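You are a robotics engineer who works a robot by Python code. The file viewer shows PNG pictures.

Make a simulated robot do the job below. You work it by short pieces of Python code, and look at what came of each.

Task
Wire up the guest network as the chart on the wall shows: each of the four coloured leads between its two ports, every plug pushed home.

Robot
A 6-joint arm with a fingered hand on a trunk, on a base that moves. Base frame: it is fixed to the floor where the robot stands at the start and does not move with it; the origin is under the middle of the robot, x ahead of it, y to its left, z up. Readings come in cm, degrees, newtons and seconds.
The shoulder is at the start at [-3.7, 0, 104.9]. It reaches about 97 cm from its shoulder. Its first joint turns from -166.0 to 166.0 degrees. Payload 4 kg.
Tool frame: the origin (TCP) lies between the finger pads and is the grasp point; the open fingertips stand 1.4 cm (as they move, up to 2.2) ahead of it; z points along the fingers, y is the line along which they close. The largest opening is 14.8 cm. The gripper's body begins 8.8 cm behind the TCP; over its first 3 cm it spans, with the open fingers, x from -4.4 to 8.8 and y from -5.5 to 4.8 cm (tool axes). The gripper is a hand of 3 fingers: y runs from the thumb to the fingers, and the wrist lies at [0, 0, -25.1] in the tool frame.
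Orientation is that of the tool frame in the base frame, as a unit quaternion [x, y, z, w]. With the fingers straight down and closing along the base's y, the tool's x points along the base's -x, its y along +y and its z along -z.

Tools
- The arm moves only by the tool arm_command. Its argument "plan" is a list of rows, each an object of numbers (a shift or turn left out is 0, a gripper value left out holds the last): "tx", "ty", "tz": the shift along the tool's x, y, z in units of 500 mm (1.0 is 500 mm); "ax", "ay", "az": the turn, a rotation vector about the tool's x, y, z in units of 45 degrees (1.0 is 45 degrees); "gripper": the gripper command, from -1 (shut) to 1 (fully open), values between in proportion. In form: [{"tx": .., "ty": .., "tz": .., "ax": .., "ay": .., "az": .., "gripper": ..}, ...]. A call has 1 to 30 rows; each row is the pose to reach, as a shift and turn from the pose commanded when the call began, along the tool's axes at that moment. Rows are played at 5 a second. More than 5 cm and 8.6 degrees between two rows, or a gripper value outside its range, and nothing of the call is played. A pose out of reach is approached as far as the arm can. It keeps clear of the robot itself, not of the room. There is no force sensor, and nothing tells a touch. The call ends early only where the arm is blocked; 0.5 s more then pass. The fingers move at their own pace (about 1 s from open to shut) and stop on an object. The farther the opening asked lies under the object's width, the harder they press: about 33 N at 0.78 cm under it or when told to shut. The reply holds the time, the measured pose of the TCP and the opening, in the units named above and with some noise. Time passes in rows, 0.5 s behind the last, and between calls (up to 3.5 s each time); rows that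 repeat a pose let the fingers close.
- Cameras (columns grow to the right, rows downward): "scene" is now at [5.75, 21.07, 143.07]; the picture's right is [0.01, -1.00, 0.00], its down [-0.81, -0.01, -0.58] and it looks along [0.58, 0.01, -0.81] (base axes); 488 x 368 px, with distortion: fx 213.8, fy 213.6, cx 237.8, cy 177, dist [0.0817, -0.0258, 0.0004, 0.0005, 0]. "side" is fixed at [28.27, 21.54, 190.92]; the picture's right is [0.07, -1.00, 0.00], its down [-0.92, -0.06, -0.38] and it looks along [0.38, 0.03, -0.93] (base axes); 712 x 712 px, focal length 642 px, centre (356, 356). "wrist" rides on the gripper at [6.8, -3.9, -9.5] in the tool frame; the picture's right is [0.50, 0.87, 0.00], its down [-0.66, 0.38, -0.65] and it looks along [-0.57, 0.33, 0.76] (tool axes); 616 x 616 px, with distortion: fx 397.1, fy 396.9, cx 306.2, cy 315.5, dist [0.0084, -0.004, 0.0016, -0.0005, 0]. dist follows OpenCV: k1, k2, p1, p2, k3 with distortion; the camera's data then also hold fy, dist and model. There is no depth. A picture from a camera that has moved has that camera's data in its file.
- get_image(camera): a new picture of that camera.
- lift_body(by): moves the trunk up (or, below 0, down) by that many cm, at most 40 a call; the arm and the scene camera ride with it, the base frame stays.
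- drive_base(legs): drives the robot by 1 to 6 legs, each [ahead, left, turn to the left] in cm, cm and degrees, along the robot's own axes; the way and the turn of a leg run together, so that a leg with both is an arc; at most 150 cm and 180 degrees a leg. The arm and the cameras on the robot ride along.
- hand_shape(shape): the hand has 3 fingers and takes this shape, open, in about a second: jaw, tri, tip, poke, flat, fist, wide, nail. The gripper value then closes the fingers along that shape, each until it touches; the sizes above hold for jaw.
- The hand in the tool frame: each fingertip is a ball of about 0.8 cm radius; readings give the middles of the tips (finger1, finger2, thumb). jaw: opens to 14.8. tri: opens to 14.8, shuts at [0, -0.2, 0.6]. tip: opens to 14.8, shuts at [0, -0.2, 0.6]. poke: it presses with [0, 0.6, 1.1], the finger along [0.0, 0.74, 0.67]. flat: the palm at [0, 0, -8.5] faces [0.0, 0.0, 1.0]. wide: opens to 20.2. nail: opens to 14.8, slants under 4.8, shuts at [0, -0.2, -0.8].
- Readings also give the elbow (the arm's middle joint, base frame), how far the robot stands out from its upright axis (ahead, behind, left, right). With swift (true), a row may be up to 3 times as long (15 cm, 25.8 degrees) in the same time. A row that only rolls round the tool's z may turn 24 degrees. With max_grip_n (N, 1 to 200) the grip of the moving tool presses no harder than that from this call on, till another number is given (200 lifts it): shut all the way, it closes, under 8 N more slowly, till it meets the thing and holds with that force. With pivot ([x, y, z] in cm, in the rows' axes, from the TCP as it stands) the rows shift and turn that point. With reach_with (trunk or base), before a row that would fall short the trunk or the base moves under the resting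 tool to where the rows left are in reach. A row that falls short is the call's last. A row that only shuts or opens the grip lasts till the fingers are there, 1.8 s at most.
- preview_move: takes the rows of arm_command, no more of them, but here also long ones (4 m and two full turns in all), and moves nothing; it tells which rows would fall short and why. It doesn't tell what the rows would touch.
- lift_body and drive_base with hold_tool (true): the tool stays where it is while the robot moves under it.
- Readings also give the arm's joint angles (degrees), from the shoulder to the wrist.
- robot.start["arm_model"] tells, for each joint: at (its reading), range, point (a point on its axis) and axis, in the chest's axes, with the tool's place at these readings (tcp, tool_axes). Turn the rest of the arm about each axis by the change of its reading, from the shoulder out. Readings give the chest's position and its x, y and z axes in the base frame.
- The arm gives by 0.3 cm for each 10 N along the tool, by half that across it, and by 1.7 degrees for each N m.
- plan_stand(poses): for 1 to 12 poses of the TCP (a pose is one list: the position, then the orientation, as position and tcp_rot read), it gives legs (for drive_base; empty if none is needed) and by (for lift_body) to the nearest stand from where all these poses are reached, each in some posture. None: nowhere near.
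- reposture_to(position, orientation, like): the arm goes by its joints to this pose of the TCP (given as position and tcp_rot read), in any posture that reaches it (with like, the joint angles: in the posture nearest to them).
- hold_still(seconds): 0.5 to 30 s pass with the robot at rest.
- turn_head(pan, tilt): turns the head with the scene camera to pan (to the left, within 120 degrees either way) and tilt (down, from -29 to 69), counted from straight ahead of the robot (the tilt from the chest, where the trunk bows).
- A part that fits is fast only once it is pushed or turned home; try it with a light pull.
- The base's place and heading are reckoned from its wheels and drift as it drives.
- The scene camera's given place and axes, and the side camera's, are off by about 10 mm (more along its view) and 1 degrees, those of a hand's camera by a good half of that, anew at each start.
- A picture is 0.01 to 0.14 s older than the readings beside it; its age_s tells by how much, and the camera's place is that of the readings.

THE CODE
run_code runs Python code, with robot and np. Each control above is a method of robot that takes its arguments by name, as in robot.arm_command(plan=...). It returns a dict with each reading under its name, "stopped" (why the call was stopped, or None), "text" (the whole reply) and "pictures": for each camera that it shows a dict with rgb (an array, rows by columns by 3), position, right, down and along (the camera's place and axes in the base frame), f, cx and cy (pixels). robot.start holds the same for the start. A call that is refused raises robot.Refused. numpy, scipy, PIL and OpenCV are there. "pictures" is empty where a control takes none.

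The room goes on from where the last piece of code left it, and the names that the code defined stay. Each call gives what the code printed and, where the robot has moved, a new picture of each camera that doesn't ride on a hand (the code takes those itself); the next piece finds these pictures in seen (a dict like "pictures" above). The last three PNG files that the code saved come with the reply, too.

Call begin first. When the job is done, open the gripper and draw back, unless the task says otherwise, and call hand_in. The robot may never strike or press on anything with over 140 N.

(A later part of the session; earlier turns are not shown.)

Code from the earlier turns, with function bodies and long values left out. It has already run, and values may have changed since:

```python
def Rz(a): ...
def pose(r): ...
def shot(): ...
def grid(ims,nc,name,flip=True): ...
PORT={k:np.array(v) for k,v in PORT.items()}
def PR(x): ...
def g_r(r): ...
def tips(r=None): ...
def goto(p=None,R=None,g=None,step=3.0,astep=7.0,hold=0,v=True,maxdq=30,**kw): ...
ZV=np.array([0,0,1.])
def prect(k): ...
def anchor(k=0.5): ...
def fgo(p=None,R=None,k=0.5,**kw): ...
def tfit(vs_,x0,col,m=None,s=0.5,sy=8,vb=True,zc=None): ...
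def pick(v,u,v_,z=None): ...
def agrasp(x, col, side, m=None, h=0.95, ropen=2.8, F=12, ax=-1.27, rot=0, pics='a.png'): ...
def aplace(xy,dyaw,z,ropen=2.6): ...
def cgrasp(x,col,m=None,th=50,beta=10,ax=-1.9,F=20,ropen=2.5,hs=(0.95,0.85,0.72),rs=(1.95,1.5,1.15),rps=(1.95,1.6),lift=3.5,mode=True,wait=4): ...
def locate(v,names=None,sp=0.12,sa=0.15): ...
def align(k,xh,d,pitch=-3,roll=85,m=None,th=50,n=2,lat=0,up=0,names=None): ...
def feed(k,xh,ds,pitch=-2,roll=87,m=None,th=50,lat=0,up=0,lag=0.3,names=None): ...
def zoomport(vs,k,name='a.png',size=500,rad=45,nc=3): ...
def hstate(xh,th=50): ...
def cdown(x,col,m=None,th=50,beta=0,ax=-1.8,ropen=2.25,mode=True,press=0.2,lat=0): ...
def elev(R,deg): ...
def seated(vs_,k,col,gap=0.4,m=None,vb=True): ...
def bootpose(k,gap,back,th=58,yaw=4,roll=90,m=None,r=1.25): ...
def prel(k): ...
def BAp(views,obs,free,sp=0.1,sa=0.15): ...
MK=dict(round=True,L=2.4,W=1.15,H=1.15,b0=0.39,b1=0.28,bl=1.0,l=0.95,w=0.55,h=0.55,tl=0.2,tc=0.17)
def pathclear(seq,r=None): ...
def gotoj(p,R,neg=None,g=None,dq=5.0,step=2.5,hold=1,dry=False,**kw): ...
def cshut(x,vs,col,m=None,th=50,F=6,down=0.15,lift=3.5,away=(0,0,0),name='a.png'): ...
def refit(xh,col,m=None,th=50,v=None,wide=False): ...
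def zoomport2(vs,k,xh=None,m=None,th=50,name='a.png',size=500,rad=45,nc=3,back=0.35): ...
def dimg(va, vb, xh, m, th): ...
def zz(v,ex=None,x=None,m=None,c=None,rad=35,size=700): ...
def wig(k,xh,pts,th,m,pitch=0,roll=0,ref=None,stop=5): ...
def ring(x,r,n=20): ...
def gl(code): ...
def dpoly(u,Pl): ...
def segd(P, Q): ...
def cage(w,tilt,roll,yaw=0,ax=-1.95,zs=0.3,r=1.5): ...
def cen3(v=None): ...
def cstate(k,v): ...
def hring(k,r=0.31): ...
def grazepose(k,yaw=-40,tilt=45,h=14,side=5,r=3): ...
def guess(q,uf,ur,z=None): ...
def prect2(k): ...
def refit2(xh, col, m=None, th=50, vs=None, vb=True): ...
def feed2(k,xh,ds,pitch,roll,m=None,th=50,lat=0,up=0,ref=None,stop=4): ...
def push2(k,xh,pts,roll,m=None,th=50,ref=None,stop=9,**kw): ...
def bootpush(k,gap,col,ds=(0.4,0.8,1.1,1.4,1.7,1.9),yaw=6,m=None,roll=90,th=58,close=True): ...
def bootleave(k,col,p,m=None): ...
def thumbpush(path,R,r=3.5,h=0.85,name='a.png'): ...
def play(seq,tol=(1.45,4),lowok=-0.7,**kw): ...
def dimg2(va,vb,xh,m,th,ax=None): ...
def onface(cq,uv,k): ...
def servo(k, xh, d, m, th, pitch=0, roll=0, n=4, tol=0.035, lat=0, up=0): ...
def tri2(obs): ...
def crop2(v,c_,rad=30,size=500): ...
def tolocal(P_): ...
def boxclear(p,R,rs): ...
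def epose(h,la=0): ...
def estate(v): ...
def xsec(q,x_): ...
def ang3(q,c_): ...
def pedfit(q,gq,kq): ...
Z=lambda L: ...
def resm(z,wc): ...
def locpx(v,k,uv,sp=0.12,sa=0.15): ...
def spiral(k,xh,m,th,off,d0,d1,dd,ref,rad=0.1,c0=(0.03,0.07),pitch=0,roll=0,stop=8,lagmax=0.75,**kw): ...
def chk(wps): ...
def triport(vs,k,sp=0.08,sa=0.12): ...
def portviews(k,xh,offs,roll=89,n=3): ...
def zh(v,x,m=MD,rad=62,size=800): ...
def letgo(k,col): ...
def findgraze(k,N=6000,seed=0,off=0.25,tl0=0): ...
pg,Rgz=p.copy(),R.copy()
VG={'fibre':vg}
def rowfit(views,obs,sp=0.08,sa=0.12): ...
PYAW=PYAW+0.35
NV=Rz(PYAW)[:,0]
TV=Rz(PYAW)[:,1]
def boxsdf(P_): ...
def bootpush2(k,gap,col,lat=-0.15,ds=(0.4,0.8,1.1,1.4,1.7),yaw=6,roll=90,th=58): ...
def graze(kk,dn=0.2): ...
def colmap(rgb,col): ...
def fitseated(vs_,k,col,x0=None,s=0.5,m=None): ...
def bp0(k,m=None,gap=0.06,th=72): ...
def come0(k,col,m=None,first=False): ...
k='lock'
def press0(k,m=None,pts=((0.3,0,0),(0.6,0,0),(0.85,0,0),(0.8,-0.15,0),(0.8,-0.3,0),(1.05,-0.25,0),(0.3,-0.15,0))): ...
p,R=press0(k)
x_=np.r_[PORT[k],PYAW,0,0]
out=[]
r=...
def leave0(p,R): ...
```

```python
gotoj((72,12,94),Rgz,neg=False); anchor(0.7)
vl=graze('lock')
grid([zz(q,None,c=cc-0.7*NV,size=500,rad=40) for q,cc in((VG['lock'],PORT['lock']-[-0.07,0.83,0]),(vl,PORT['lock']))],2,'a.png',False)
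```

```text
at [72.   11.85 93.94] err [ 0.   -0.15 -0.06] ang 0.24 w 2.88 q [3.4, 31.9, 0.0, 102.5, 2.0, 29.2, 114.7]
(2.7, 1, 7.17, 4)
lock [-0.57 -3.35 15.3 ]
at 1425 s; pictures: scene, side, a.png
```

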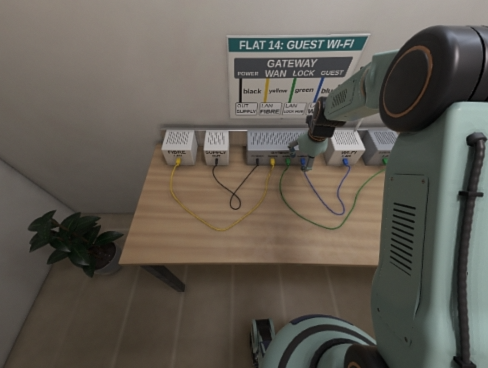

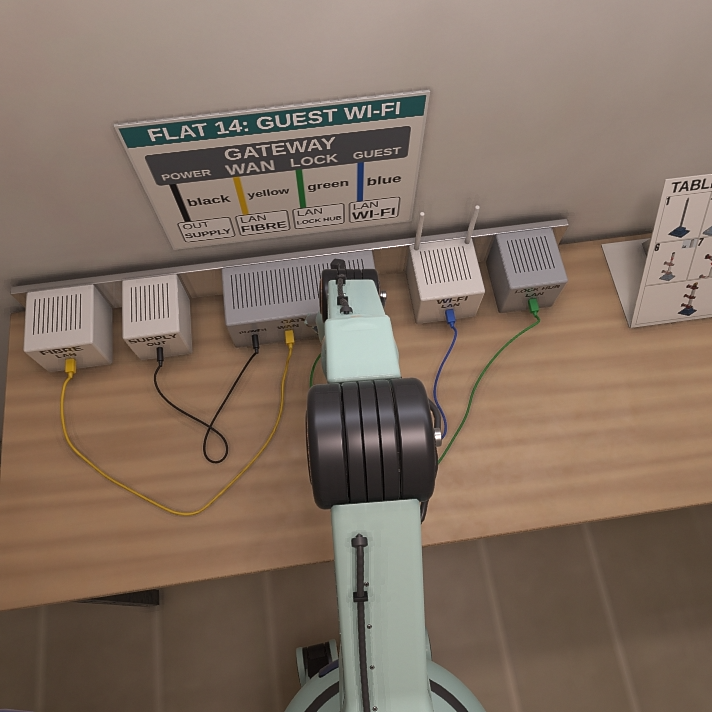

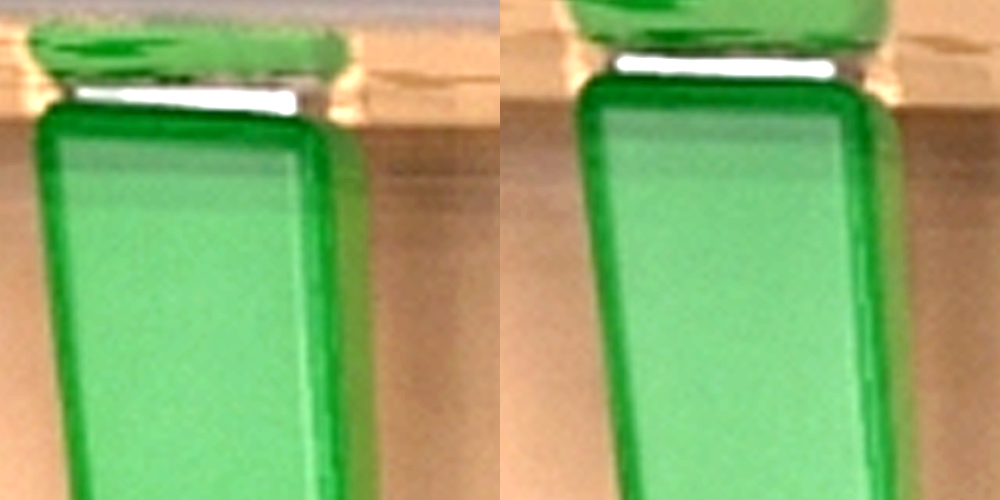

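```python
def press1(k,m=None,lats=(0,),dmax=1.15,r_=1.15):
    p,R=bp0(k,m); p=p-[0,0,0.05]
    fgo(p+[-0.2,0,0],R,step=0.4,hold=1,v=False); goto(p,R,hold=1,v=False); out=[shot()]
    r=goto(g=g_r(r_),hold=3,max_grip_n=8,v=False); x_=np.r_[PORT[k],PYAW,0,0]; print('w',r['grip_width'],((tips()-x_[:3])@PR(x_)).ravel()); out.append(shot())
    for d,la in [(0.45,0),(0.75,0),(dmax-0.15,0)]+[(dmax-0.15,l) for l in lats if l]+[(dmax,lats[-1]*0.7)]:
        r=goto(p+d*NV+la*TV,step=0.2,hold=1,v=False); v=shot(); out.append(v); e=Rz(PYAW).T@(v['pt']-p); print((round(d,2),la),e,'lag %.2f'%(d-e[0]),r['grip_width'])
    dc=min(e[0]+0.05,0.8)
    goto(p+dc*NV+la*TV,step=0.3,hold=1,v=False)
    goto(g=g_r(2.2),hold=3,v=False); out.append(shot())
    goto(p+[-0.9,0,1.2],R,step=0.6,v=False); fgo(p+[-2.2,0,3.5],R,step=1.0,v=False); fgo(p+[-3,0,6.5],elev(R,8),step=1.5,v=False)
    grid([zz(q,None,c=PORT[k]-1.3*NV,rad=70,size=420) for q in out],4,'b.png',False)
fgo((70,14,94),step=2,v=False)
x1,x2=come0('lock','g',first=True)
press1('lock',dmax=1.05)
```

```text
at [74.73 14.03 91.71] err [ 0.09  0.17 -0.02] ang 0.28 w 3.04 q [0.9, 39.0, 0.0, 127.9, -0.1, -49.4, 60.4]
gfit [82.59 13.85 82.98  0.24  0.8  91.2 ] tip [82.65 13.86 82.98] score 84.4
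[0.07 0.04 0.12]
gfit [82.71 13.78 82.76 -0.46  0.18 91.66] tip [82.77 13.78 82.76] score 241.1
[ 0.19 -0.03 -0.1 ] [0.8, 59.8, 0.0, 117.6, 0.7, -75.0, 59.9]
w 0.85 [-3.48 -0.02  1.28 -3.69 -0.95  0.37 -3.67  0.83  0.26]
(0.45, 0) [ 0.17  0.02 -0.09] lag 0.28 0.84
(0.75, 0) [ 0.48  0.03 -0.09] lag 0.27 0.88
(0.9, 0) [ 0.46  0.1  -0.01] lag 0.44 0.91
(1.05, 0.0) [0.48 0.07 0.02] lag 0.57 0.86
at 1446 s; pictures: scene, side, a.png, b.png
```

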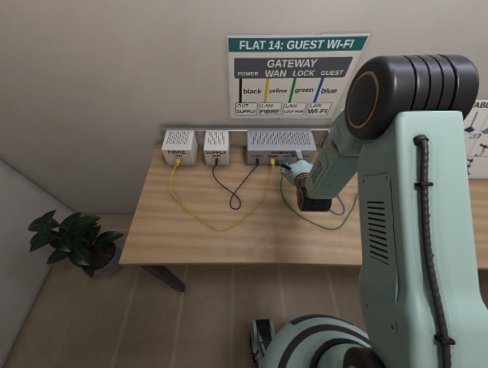

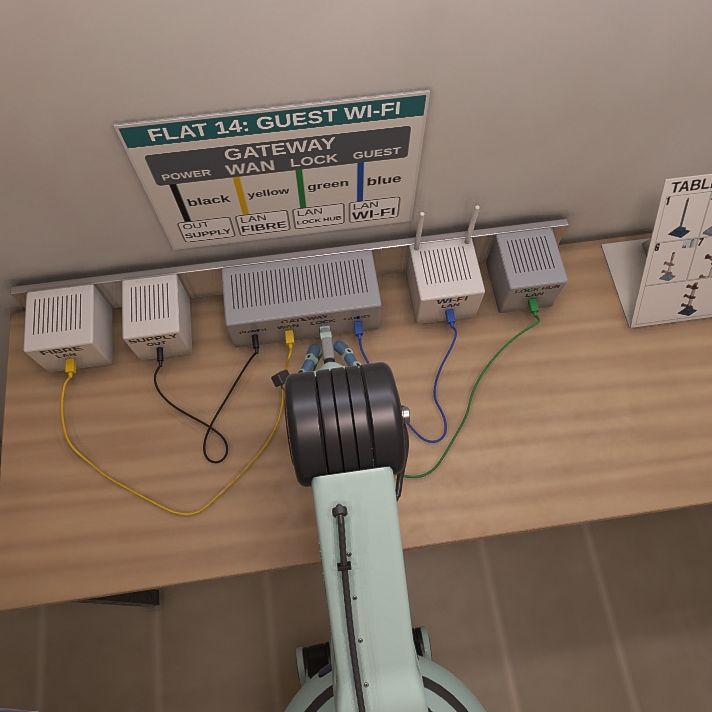

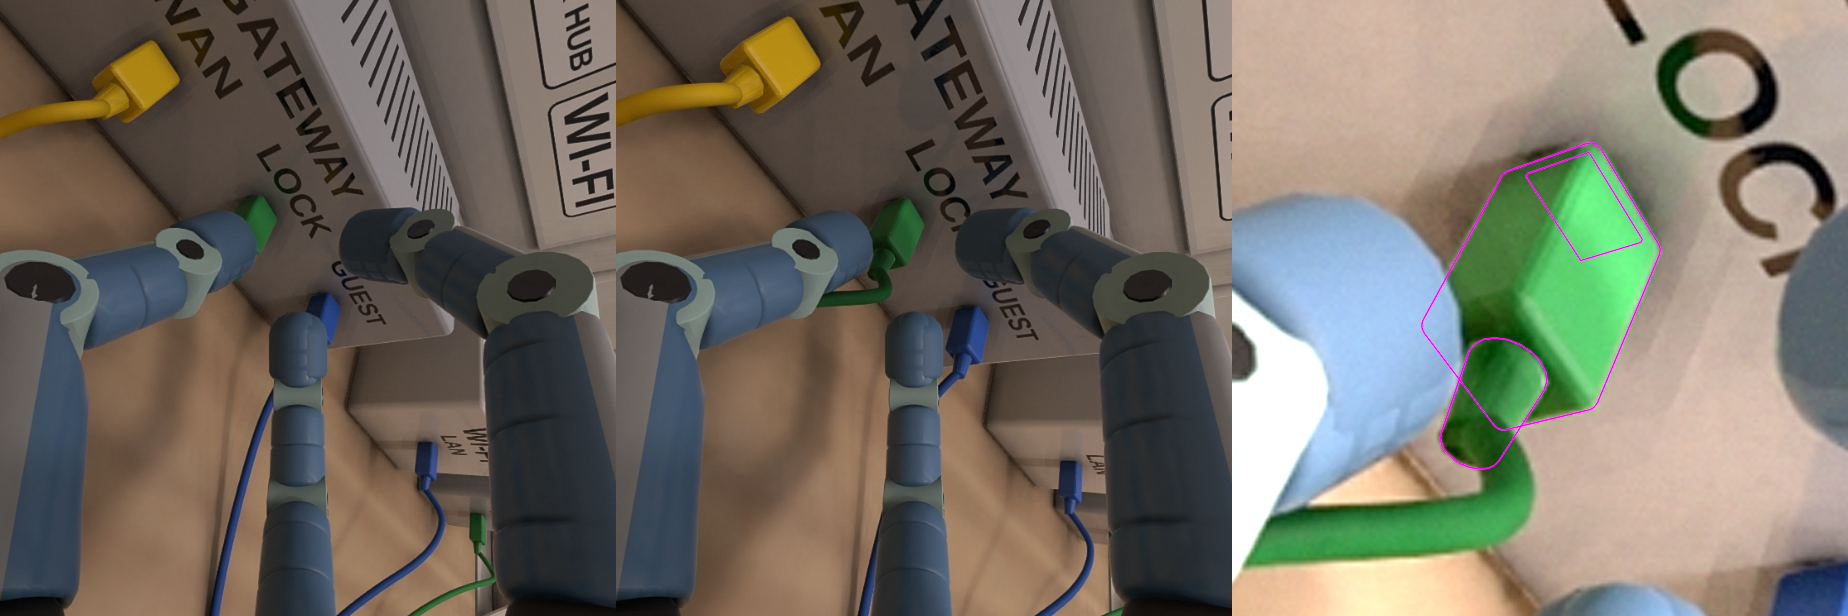

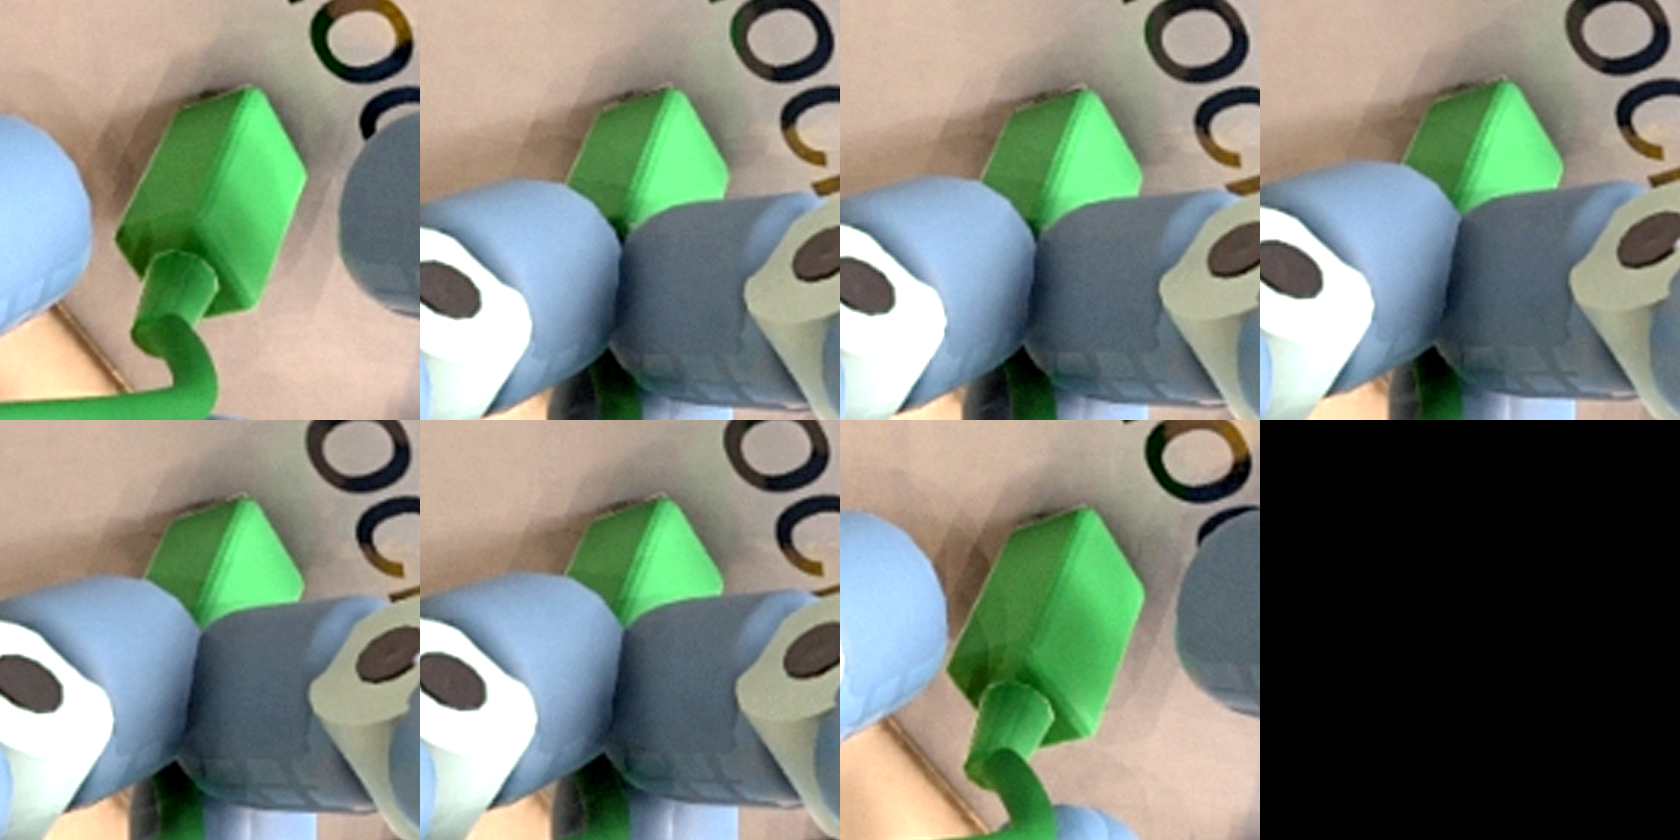

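```python
gotoj((72,12,94),Rgz,neg=False); anchor(0.7)
vl2=graze('lock')
grid([zz(q,None,c=PORT['lock']-0.7*NV,size=500,rad=40) for q in(vl,vl2)],2,'a.png',False)
```

```text
at [71.84 12.06 94.06] err [-0.16  0.06  0.06] ang 0.15 w 2.79 q [3.3, 31.6, 0.0, 102.8, 1.9, 29.1, 115.0]
(2.7, 1, 7.17, 4)
lock [-0.4  -3.3  15.12]
at 1453 s; pictures: scene, side, a.png
```

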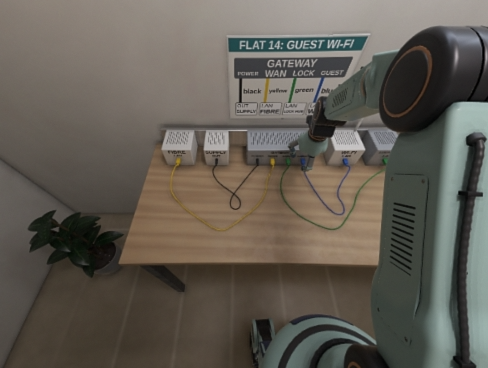

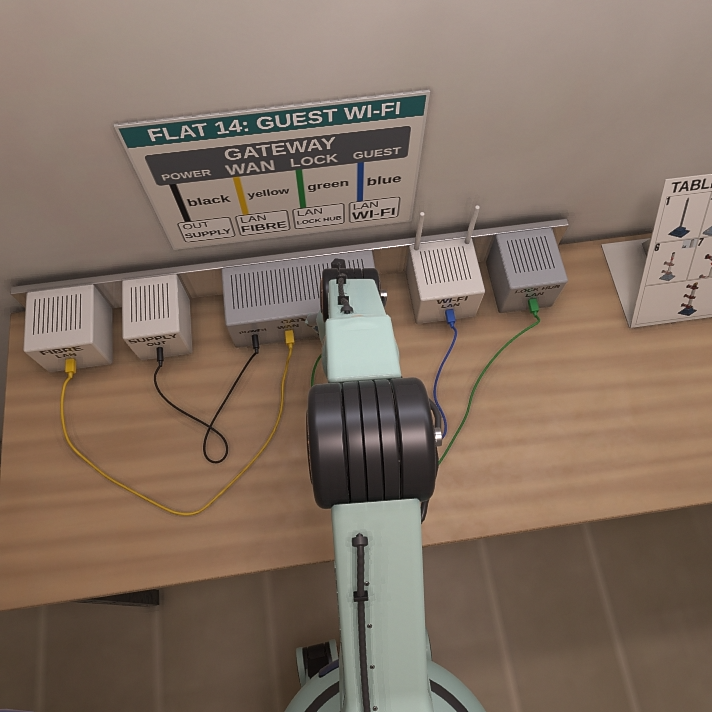

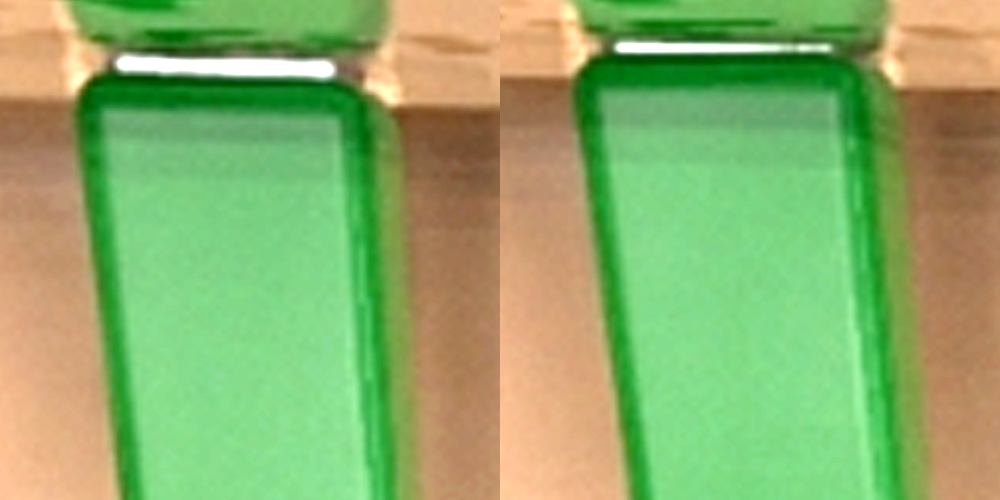

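```python
fgo((70,20,94),step=2,v=False)
x1,x2=come0('wan','y',first=True)
dl=Rz(PYAW).T@(x2[:3]-PORT['wan'])
if abs(dl[1:]).max()<0.25 and abs(dl[0])<0.3:
    press1('wan',lats=(-0.12,),dmax=1.05)
```

```text
at [74.67 20.01 91.77] err [-0.07 -0.17  0.07] ang 0.40 w 2.88 q [-8.5, 39.3, 0.0, 126.9, 11.8, -49.1, 56.9]
gfit [82.76 20.2  82.85 -2.02 -1.04 90.27] tip [82.82 20.2  82.85] score 186.7
[0.16 0.07 0.02]
gfit [82.85 20.18 82.93 -1.08  0.7  90.43] tip [82.91 20.18 82.93] score 275.5
[0.25 0.05 0.1 ] [-8.2, 59.7, 0.0, 116.6, 9.6, -73.9, 59.2]
w 0.66 [-2.91 -0.04  1.82 -3.48 -1.    0.12 -3.45  1.03  0.16]
(0.45, 0) [0.44 0.02 0.07] lag 0.01 0.79
(0.75, 0) [ 0.53  0.1  -0.17] lag 0.22 0.7
(0.9, 0) [ 0.55  0.13 -0.21] lag 0.35 0.74
(0.9, -0.12) [ 0.56 -0.11 -0.07] lag 0.34 0.7
(1.05, -0.08399999999999999) [ 0.6  -0.14 -0.11] lag 0.45 0.86
at 1474 s; pictures: scene, side, a.png, b.png
```

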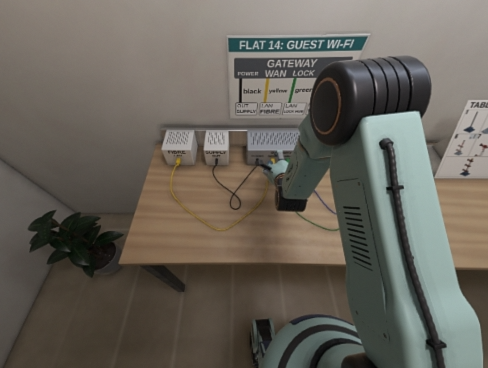

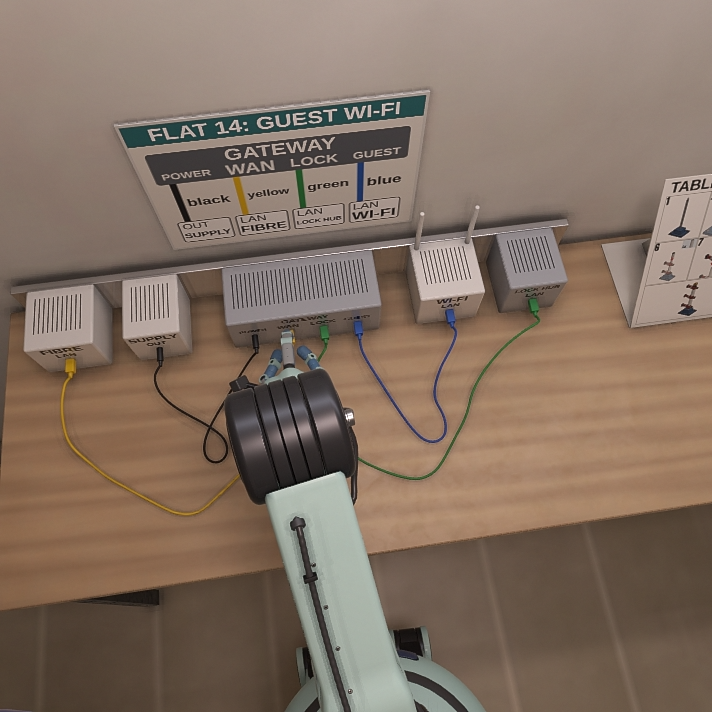

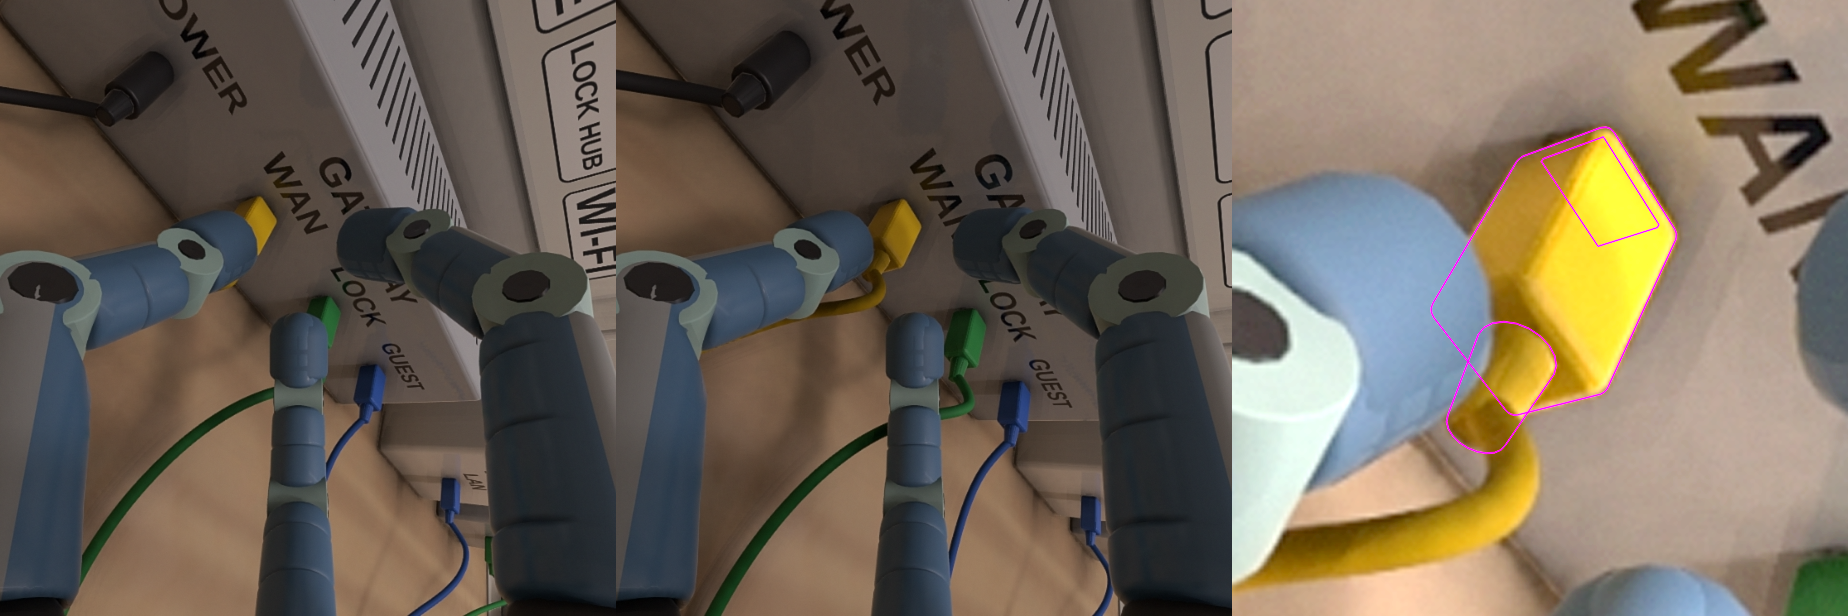

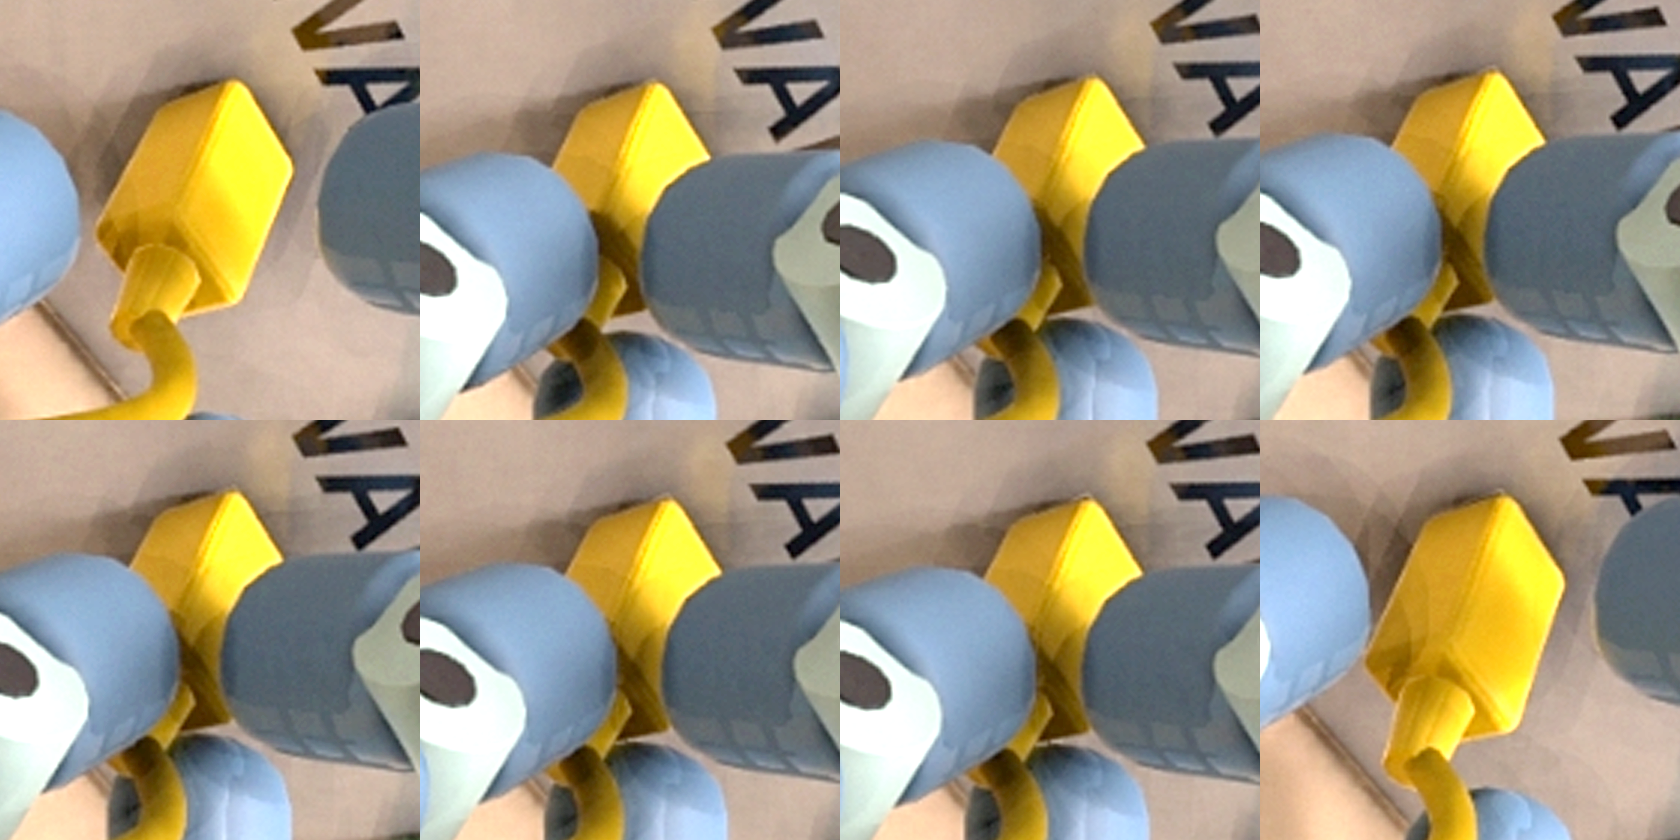

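```python
p,R=bp0('hub')
if chk([(p+[-4,0,7],elev(R,8)),(p+[-2.2,0,3.2],R),(p,R)]):
    fgo(p+[-4,0,7],elev(R,8),step=2.5,v=False)
    x1,x2=come0('hub','g')
```

```text
True 3.3 [ 48.  56.   0.  93. -61. -51.  88.] elbow 127 box 5.5 low 10.2
True 3.3 [ 47.  66.   0.  87. -54. -60.  82.] elbow 93 box 4.2 low 6.5
True 3.6 [ 45.  71.   0.  80. -53. -58.  83.] elbow 87 box 2.0 low 3.3
gfit [ 82.28 -25.91  83.    -2.31   0.26  89.01] tip [ 82.34 -25.92  83.  ] score 87.2
[ 0.28 -0.14  0.2 ]
gfit [ 82.23 -25.89  83.05  -2.77   0.77  88.09] tip [ 82.29 -25.89  83.05] score 181.2
[ 0.23 -0.11  0.25] [45.8, 68.9, 0.0, 83.5, -52.8, -59.3, 82.4]
at 1481 s; pictures: scene, side, a.png
```

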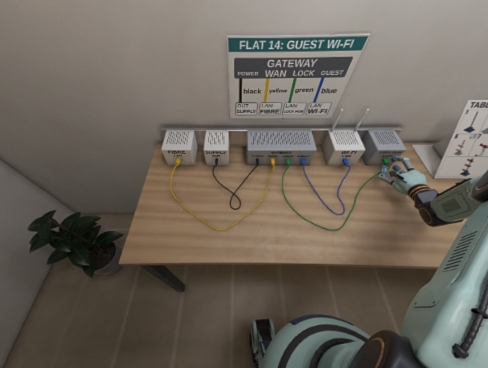

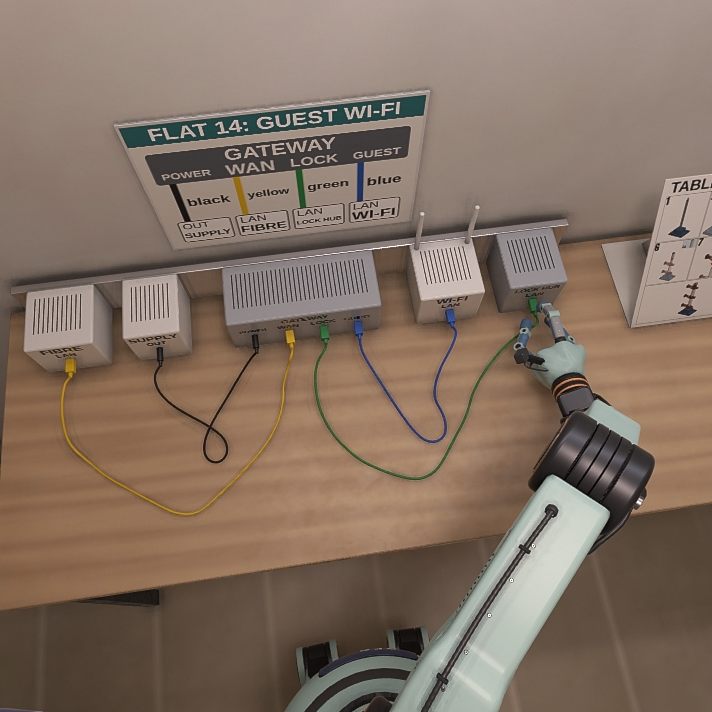

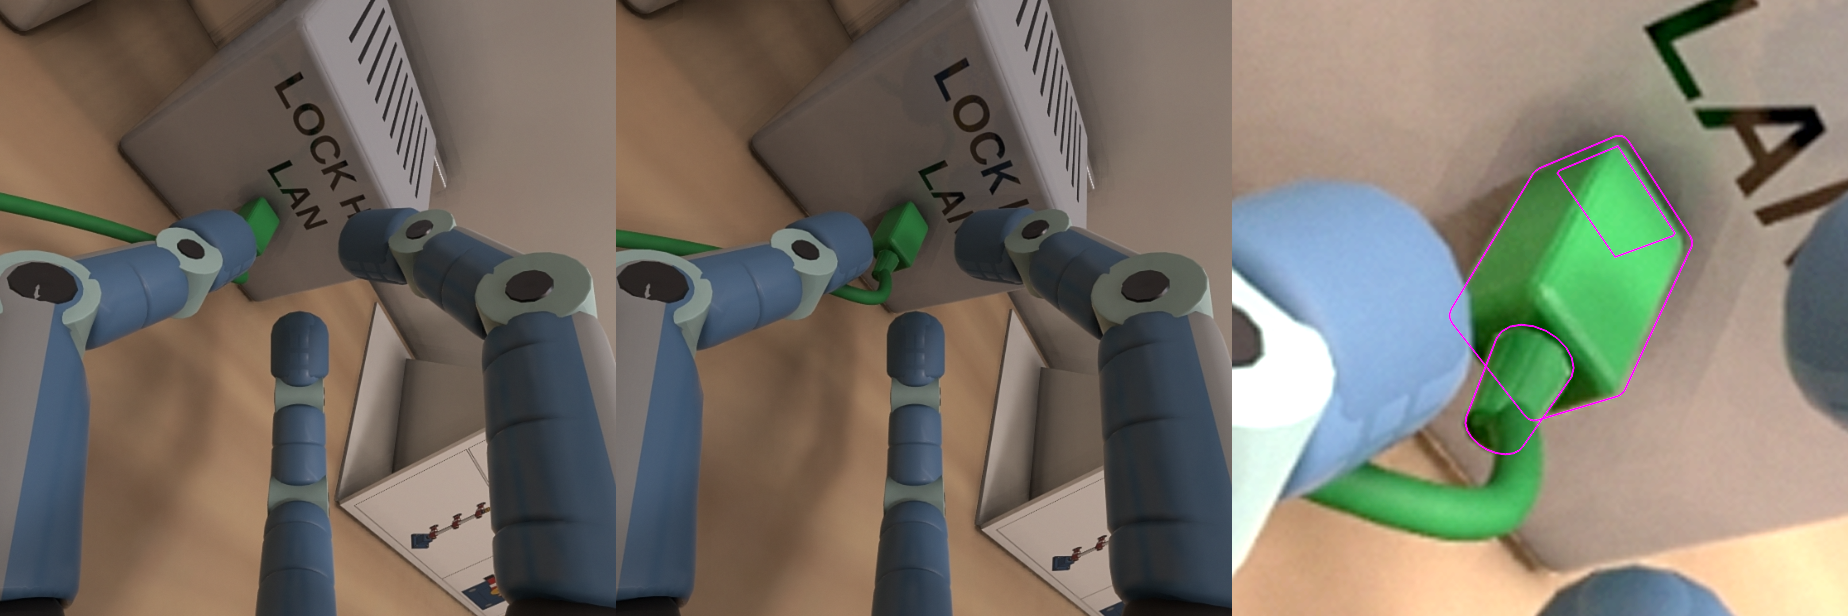

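```python
PORT['hub']=PORT['hub']+[0.08,-0.13,0.17]
press1('hub',lats=(-0.12,-0.25),dmax=1.1)
```

```text
w 0.85 [-3.24 -0.01  1.32 -3.53 -0.8   0.05 -3.55  0.92  0.06]
(0.45, 0) [ 0.31  0.   -0.  ] lag 0.14 0.79
(0.75, 0) [ 0.38  0.13 -0.09] lag 0.37 0.77
(0.95, 0) [ 0.51 -0.06 -0.05] lag 0.44 0.71
(0.95, -0.12) [ 0.69 -0.07  0.01] lag 0.26 0.73
(0.95, -0.25) [ 0.85 -0.12 -0.11] lag 0.10 0.68
(1.1, -0.175) [ 0.9  -0.2  -0.12] lag 0.20 0.82
at 1496 s; pictures: scene, side, b.png
```

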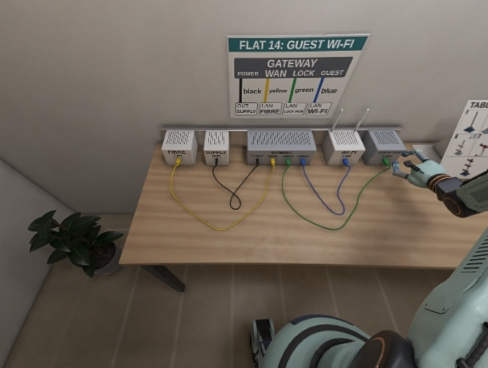

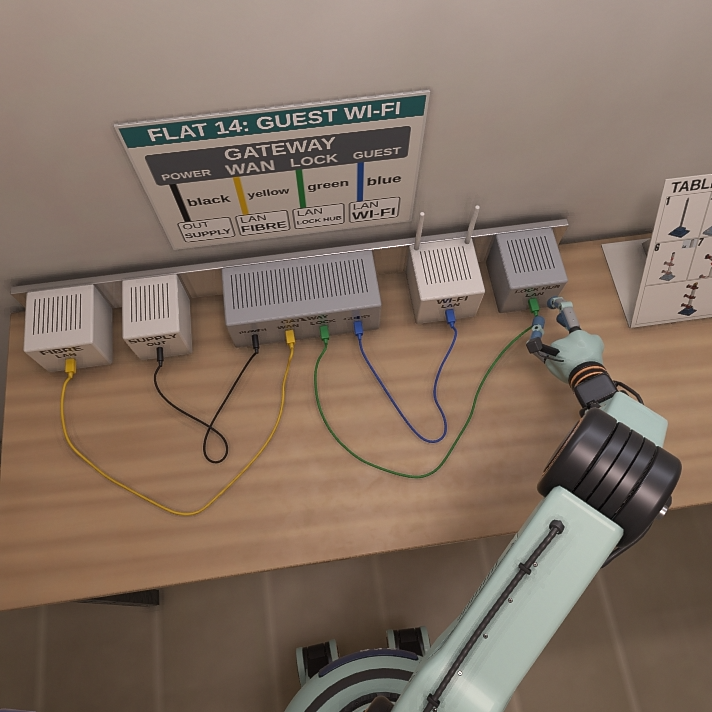

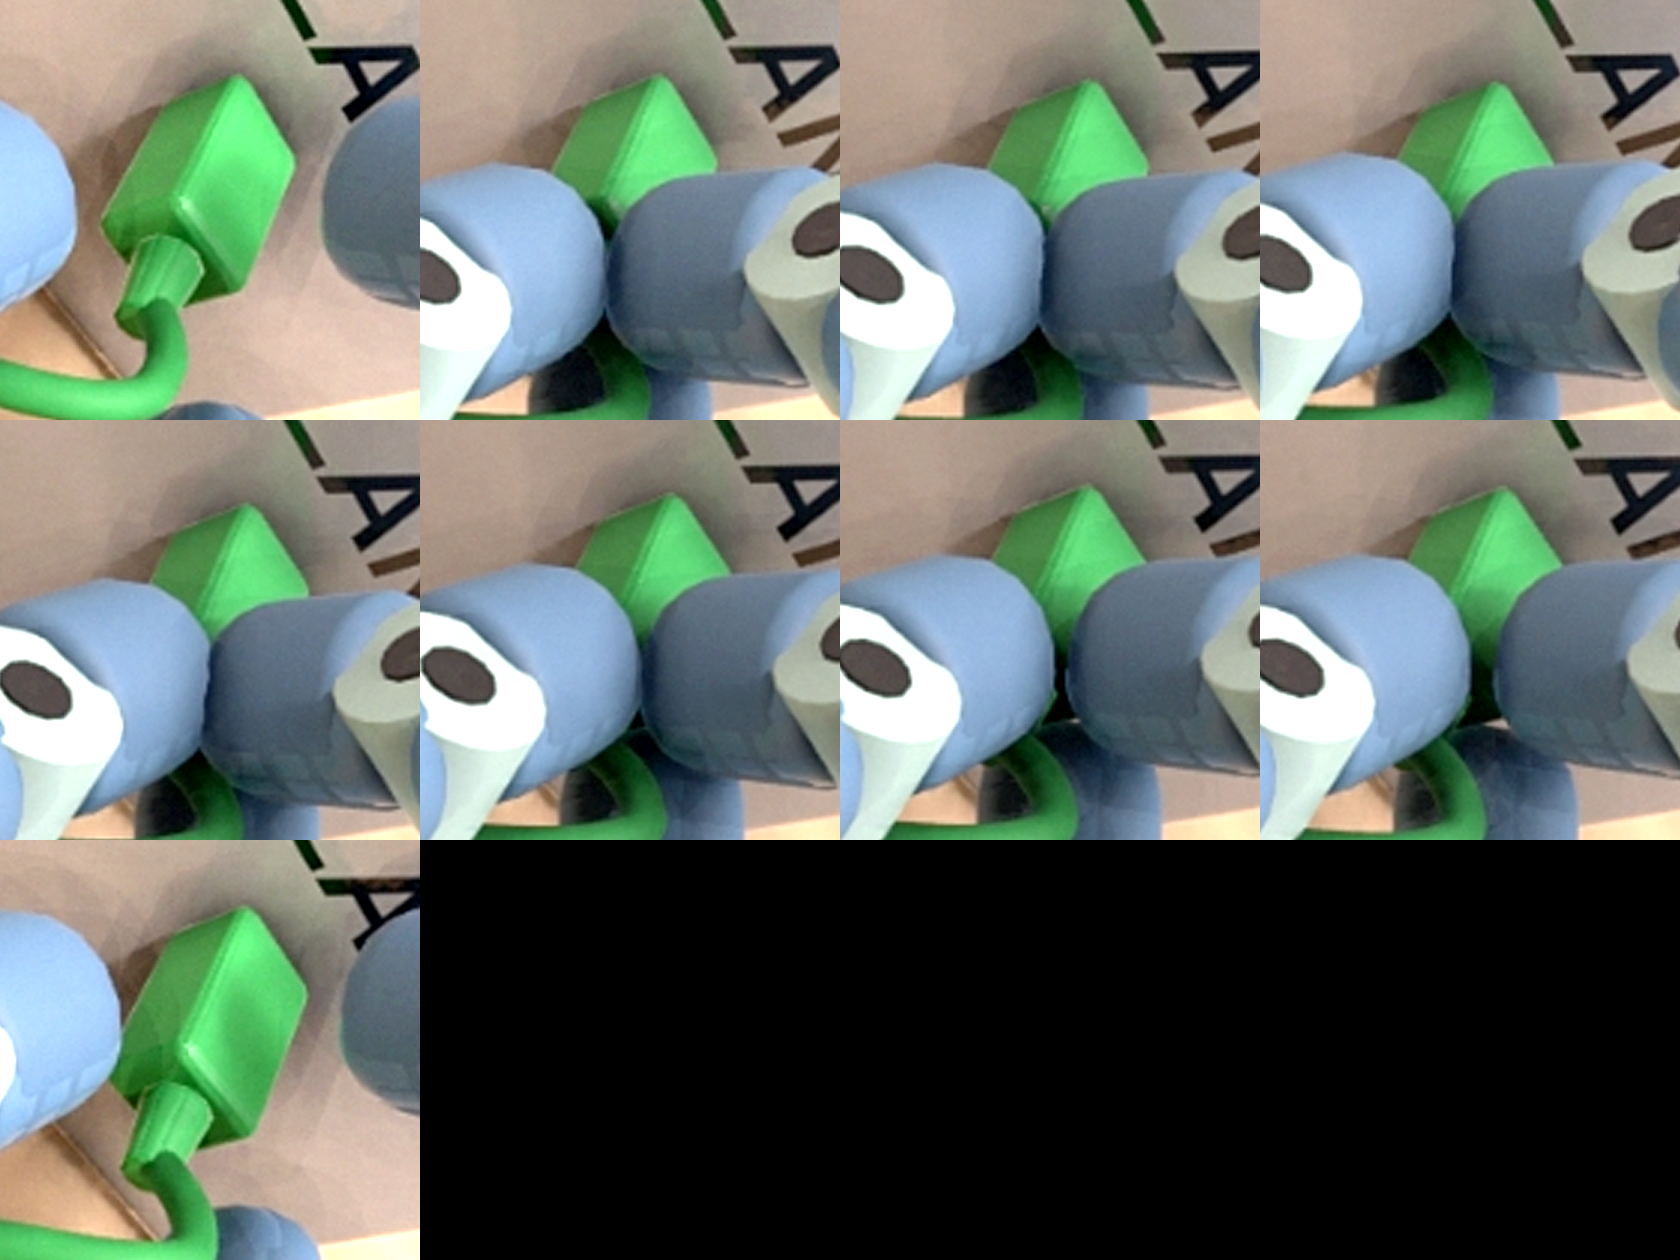

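```python
PORT['wifi']=PORT['wifi']+[0.06,-0.12,0.12]
p,R=bp0('wifi'); fgo(p+[-4,0,7],elev(R,8),step=2.5,v=False)
x1,x2=come0('wifi','b')
dl=Rz(PYAW).T@(x2[:3]-PORT['wifi'])
if abs(dl[1:]).max()<0.25 and abs(dl[0])<0.35:
    PORT['wifi']=PORT['wifi']+0.6*(dl-[0.15,0,0.03])
    press1('wifi',dmax=1.05)
```

```text
gfit [82.28 -9.81 82.96 -0.99  1.   90.28] tip [82.34 -9.81 82.96] score 167.0
[-0.    0.08  0.04]
gfit [82.42 -9.88 82.89 -0.91 -0.13 91.14] tip [82.48 -9.88 82.89] score 244.9
[ 0.14  0.01 -0.03] [31.8, 62.1, 0.0, 105.5, -32.8, -67.2, 67.0]
w 0.84 [-3.44 -0.03  1.41 -3.8  -0.96  0.2  -3.83  0.82  0.24]
(0.45, 0) [ 0.16 -0.03 -0.15] lag 0.29 0.83
(0.75, 0) [ 0.35  0.08 -0.  ] lag 0.40 0.85
(0.9, 0) [ 0.45 -0.14 -0.11] lag 0.45 0.85
(1.05, 0.0) [ 0.49 -0.17 -0.1 ] lag 0.56 0.9
at 1514 s; pictures: scene, side, a.png, b.png
```

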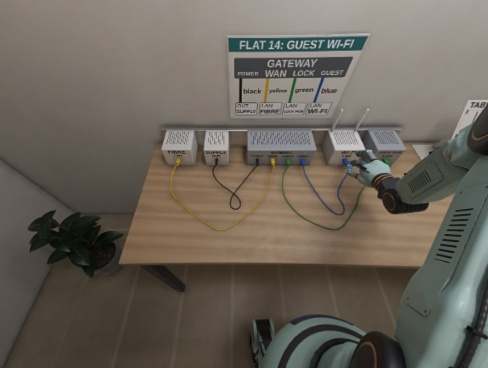

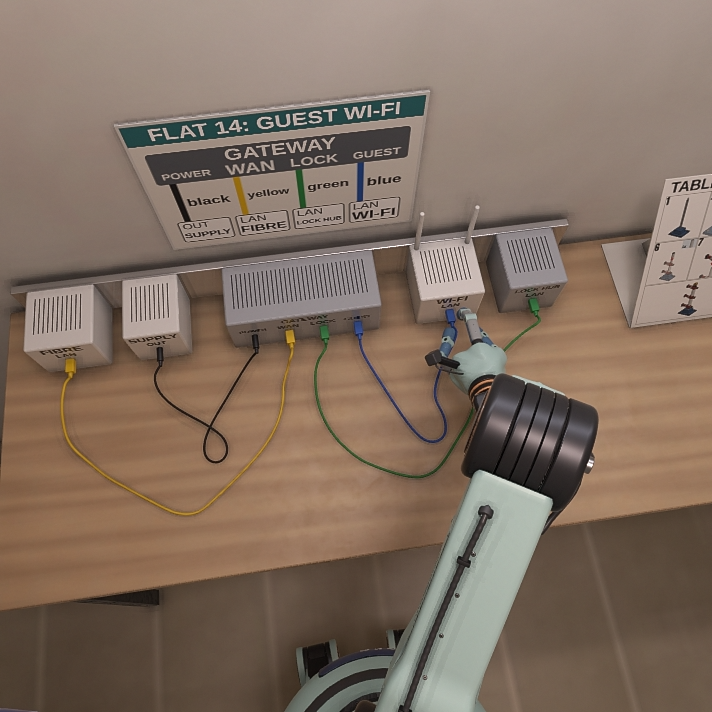

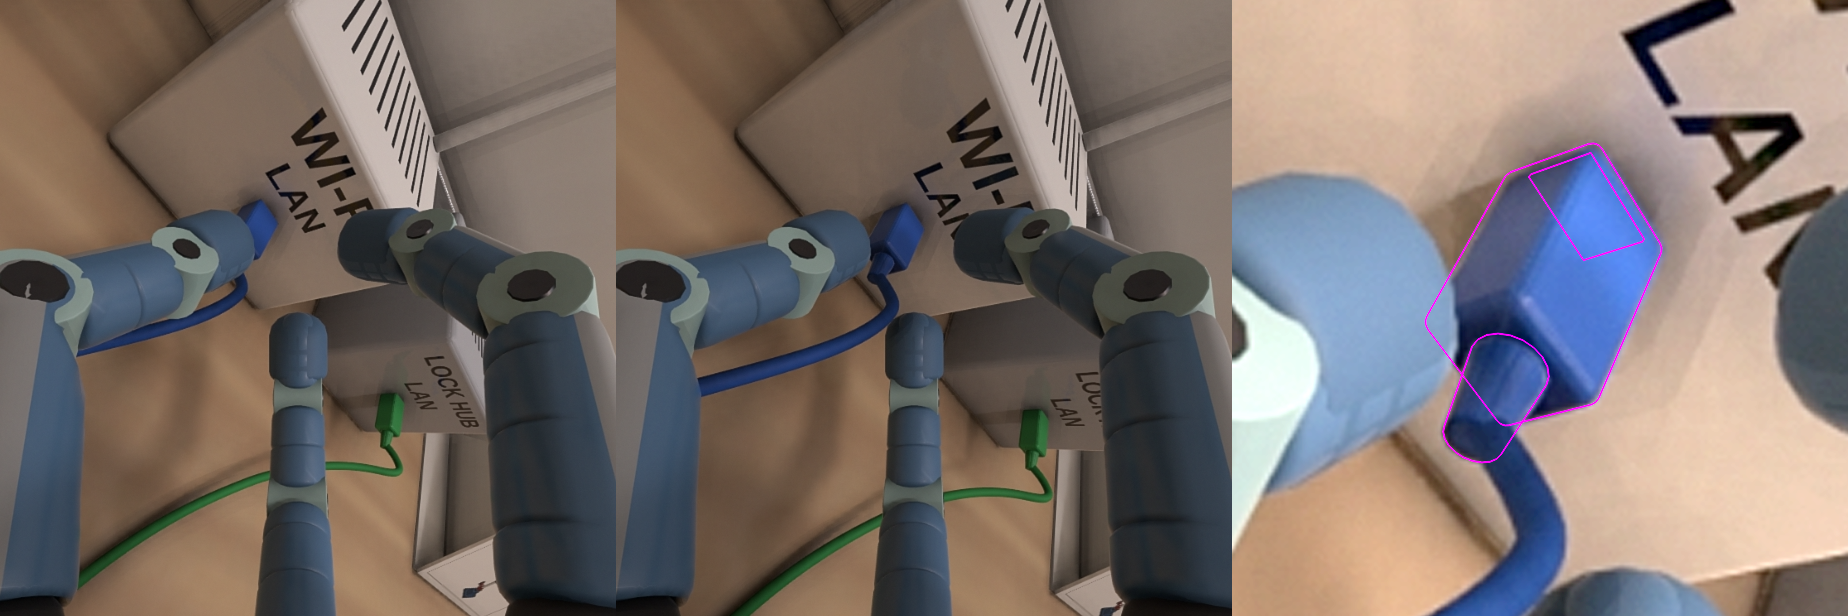

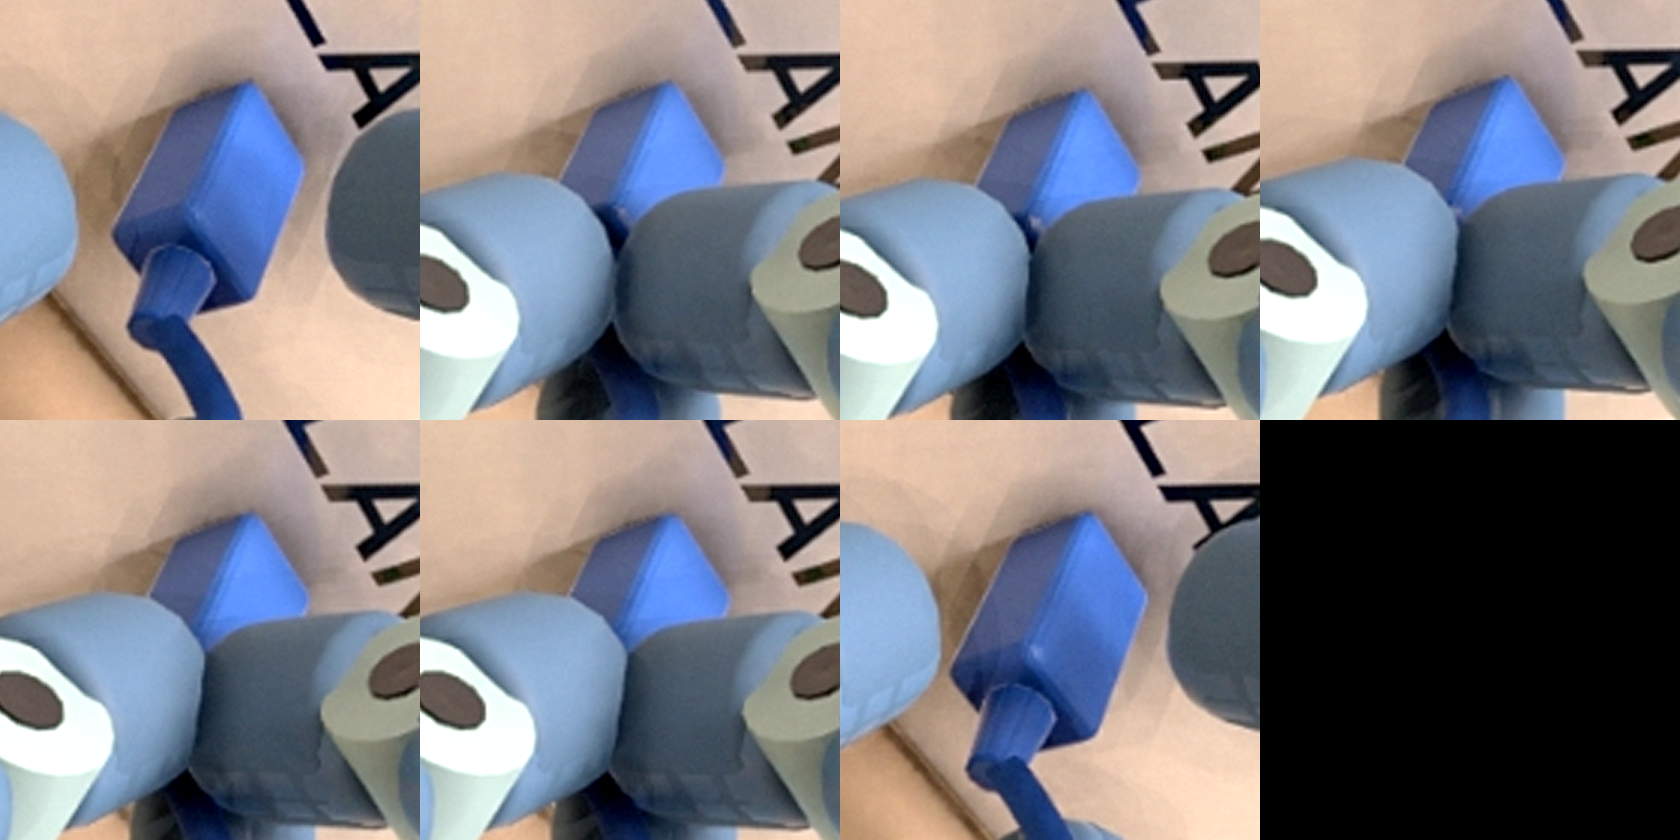

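```python
p,R=bp0('supply',MK)
if chk([(p+[-4,0,7],elev(R,8)),(p+[-2.2,0,3.2],R),(p,R)]):
    fgo(p+[-4,0,7],elev(R,8),step=2.5,v=False)
    x1,x2=come0('supply','k',MK)
```

```text
True 3.2 [-38.  51.   0. 107.  48. -54.  43.] elbow 127 box 5.5 low 10.2
True 3.6 [-37.  61.   0. 101.  43. -64.  48.] elbow 107 box 4.2 low 6.5
True 3.5 [-36.  66.   0.  95.  41. -63.  47.] elbow 101 box 2.0 low 3.3
gfit [82.86 43.99 82.85  0.77  0.46  0.  ] tip [82.92 43.99 82.85] score 90.1
[-0.09  0.    0.03]
gfit [82.93 44.04 82.87  1.    1.98  0.  ] tip [82.99 44.04 82.87] score 188.9
[-0.02  0.05  0.05] [-36.4, 64.5, 0.0, 97.5, 41.5, -64.1, 47.7]
at 1522 s; pictures: scene, side, a.png
```

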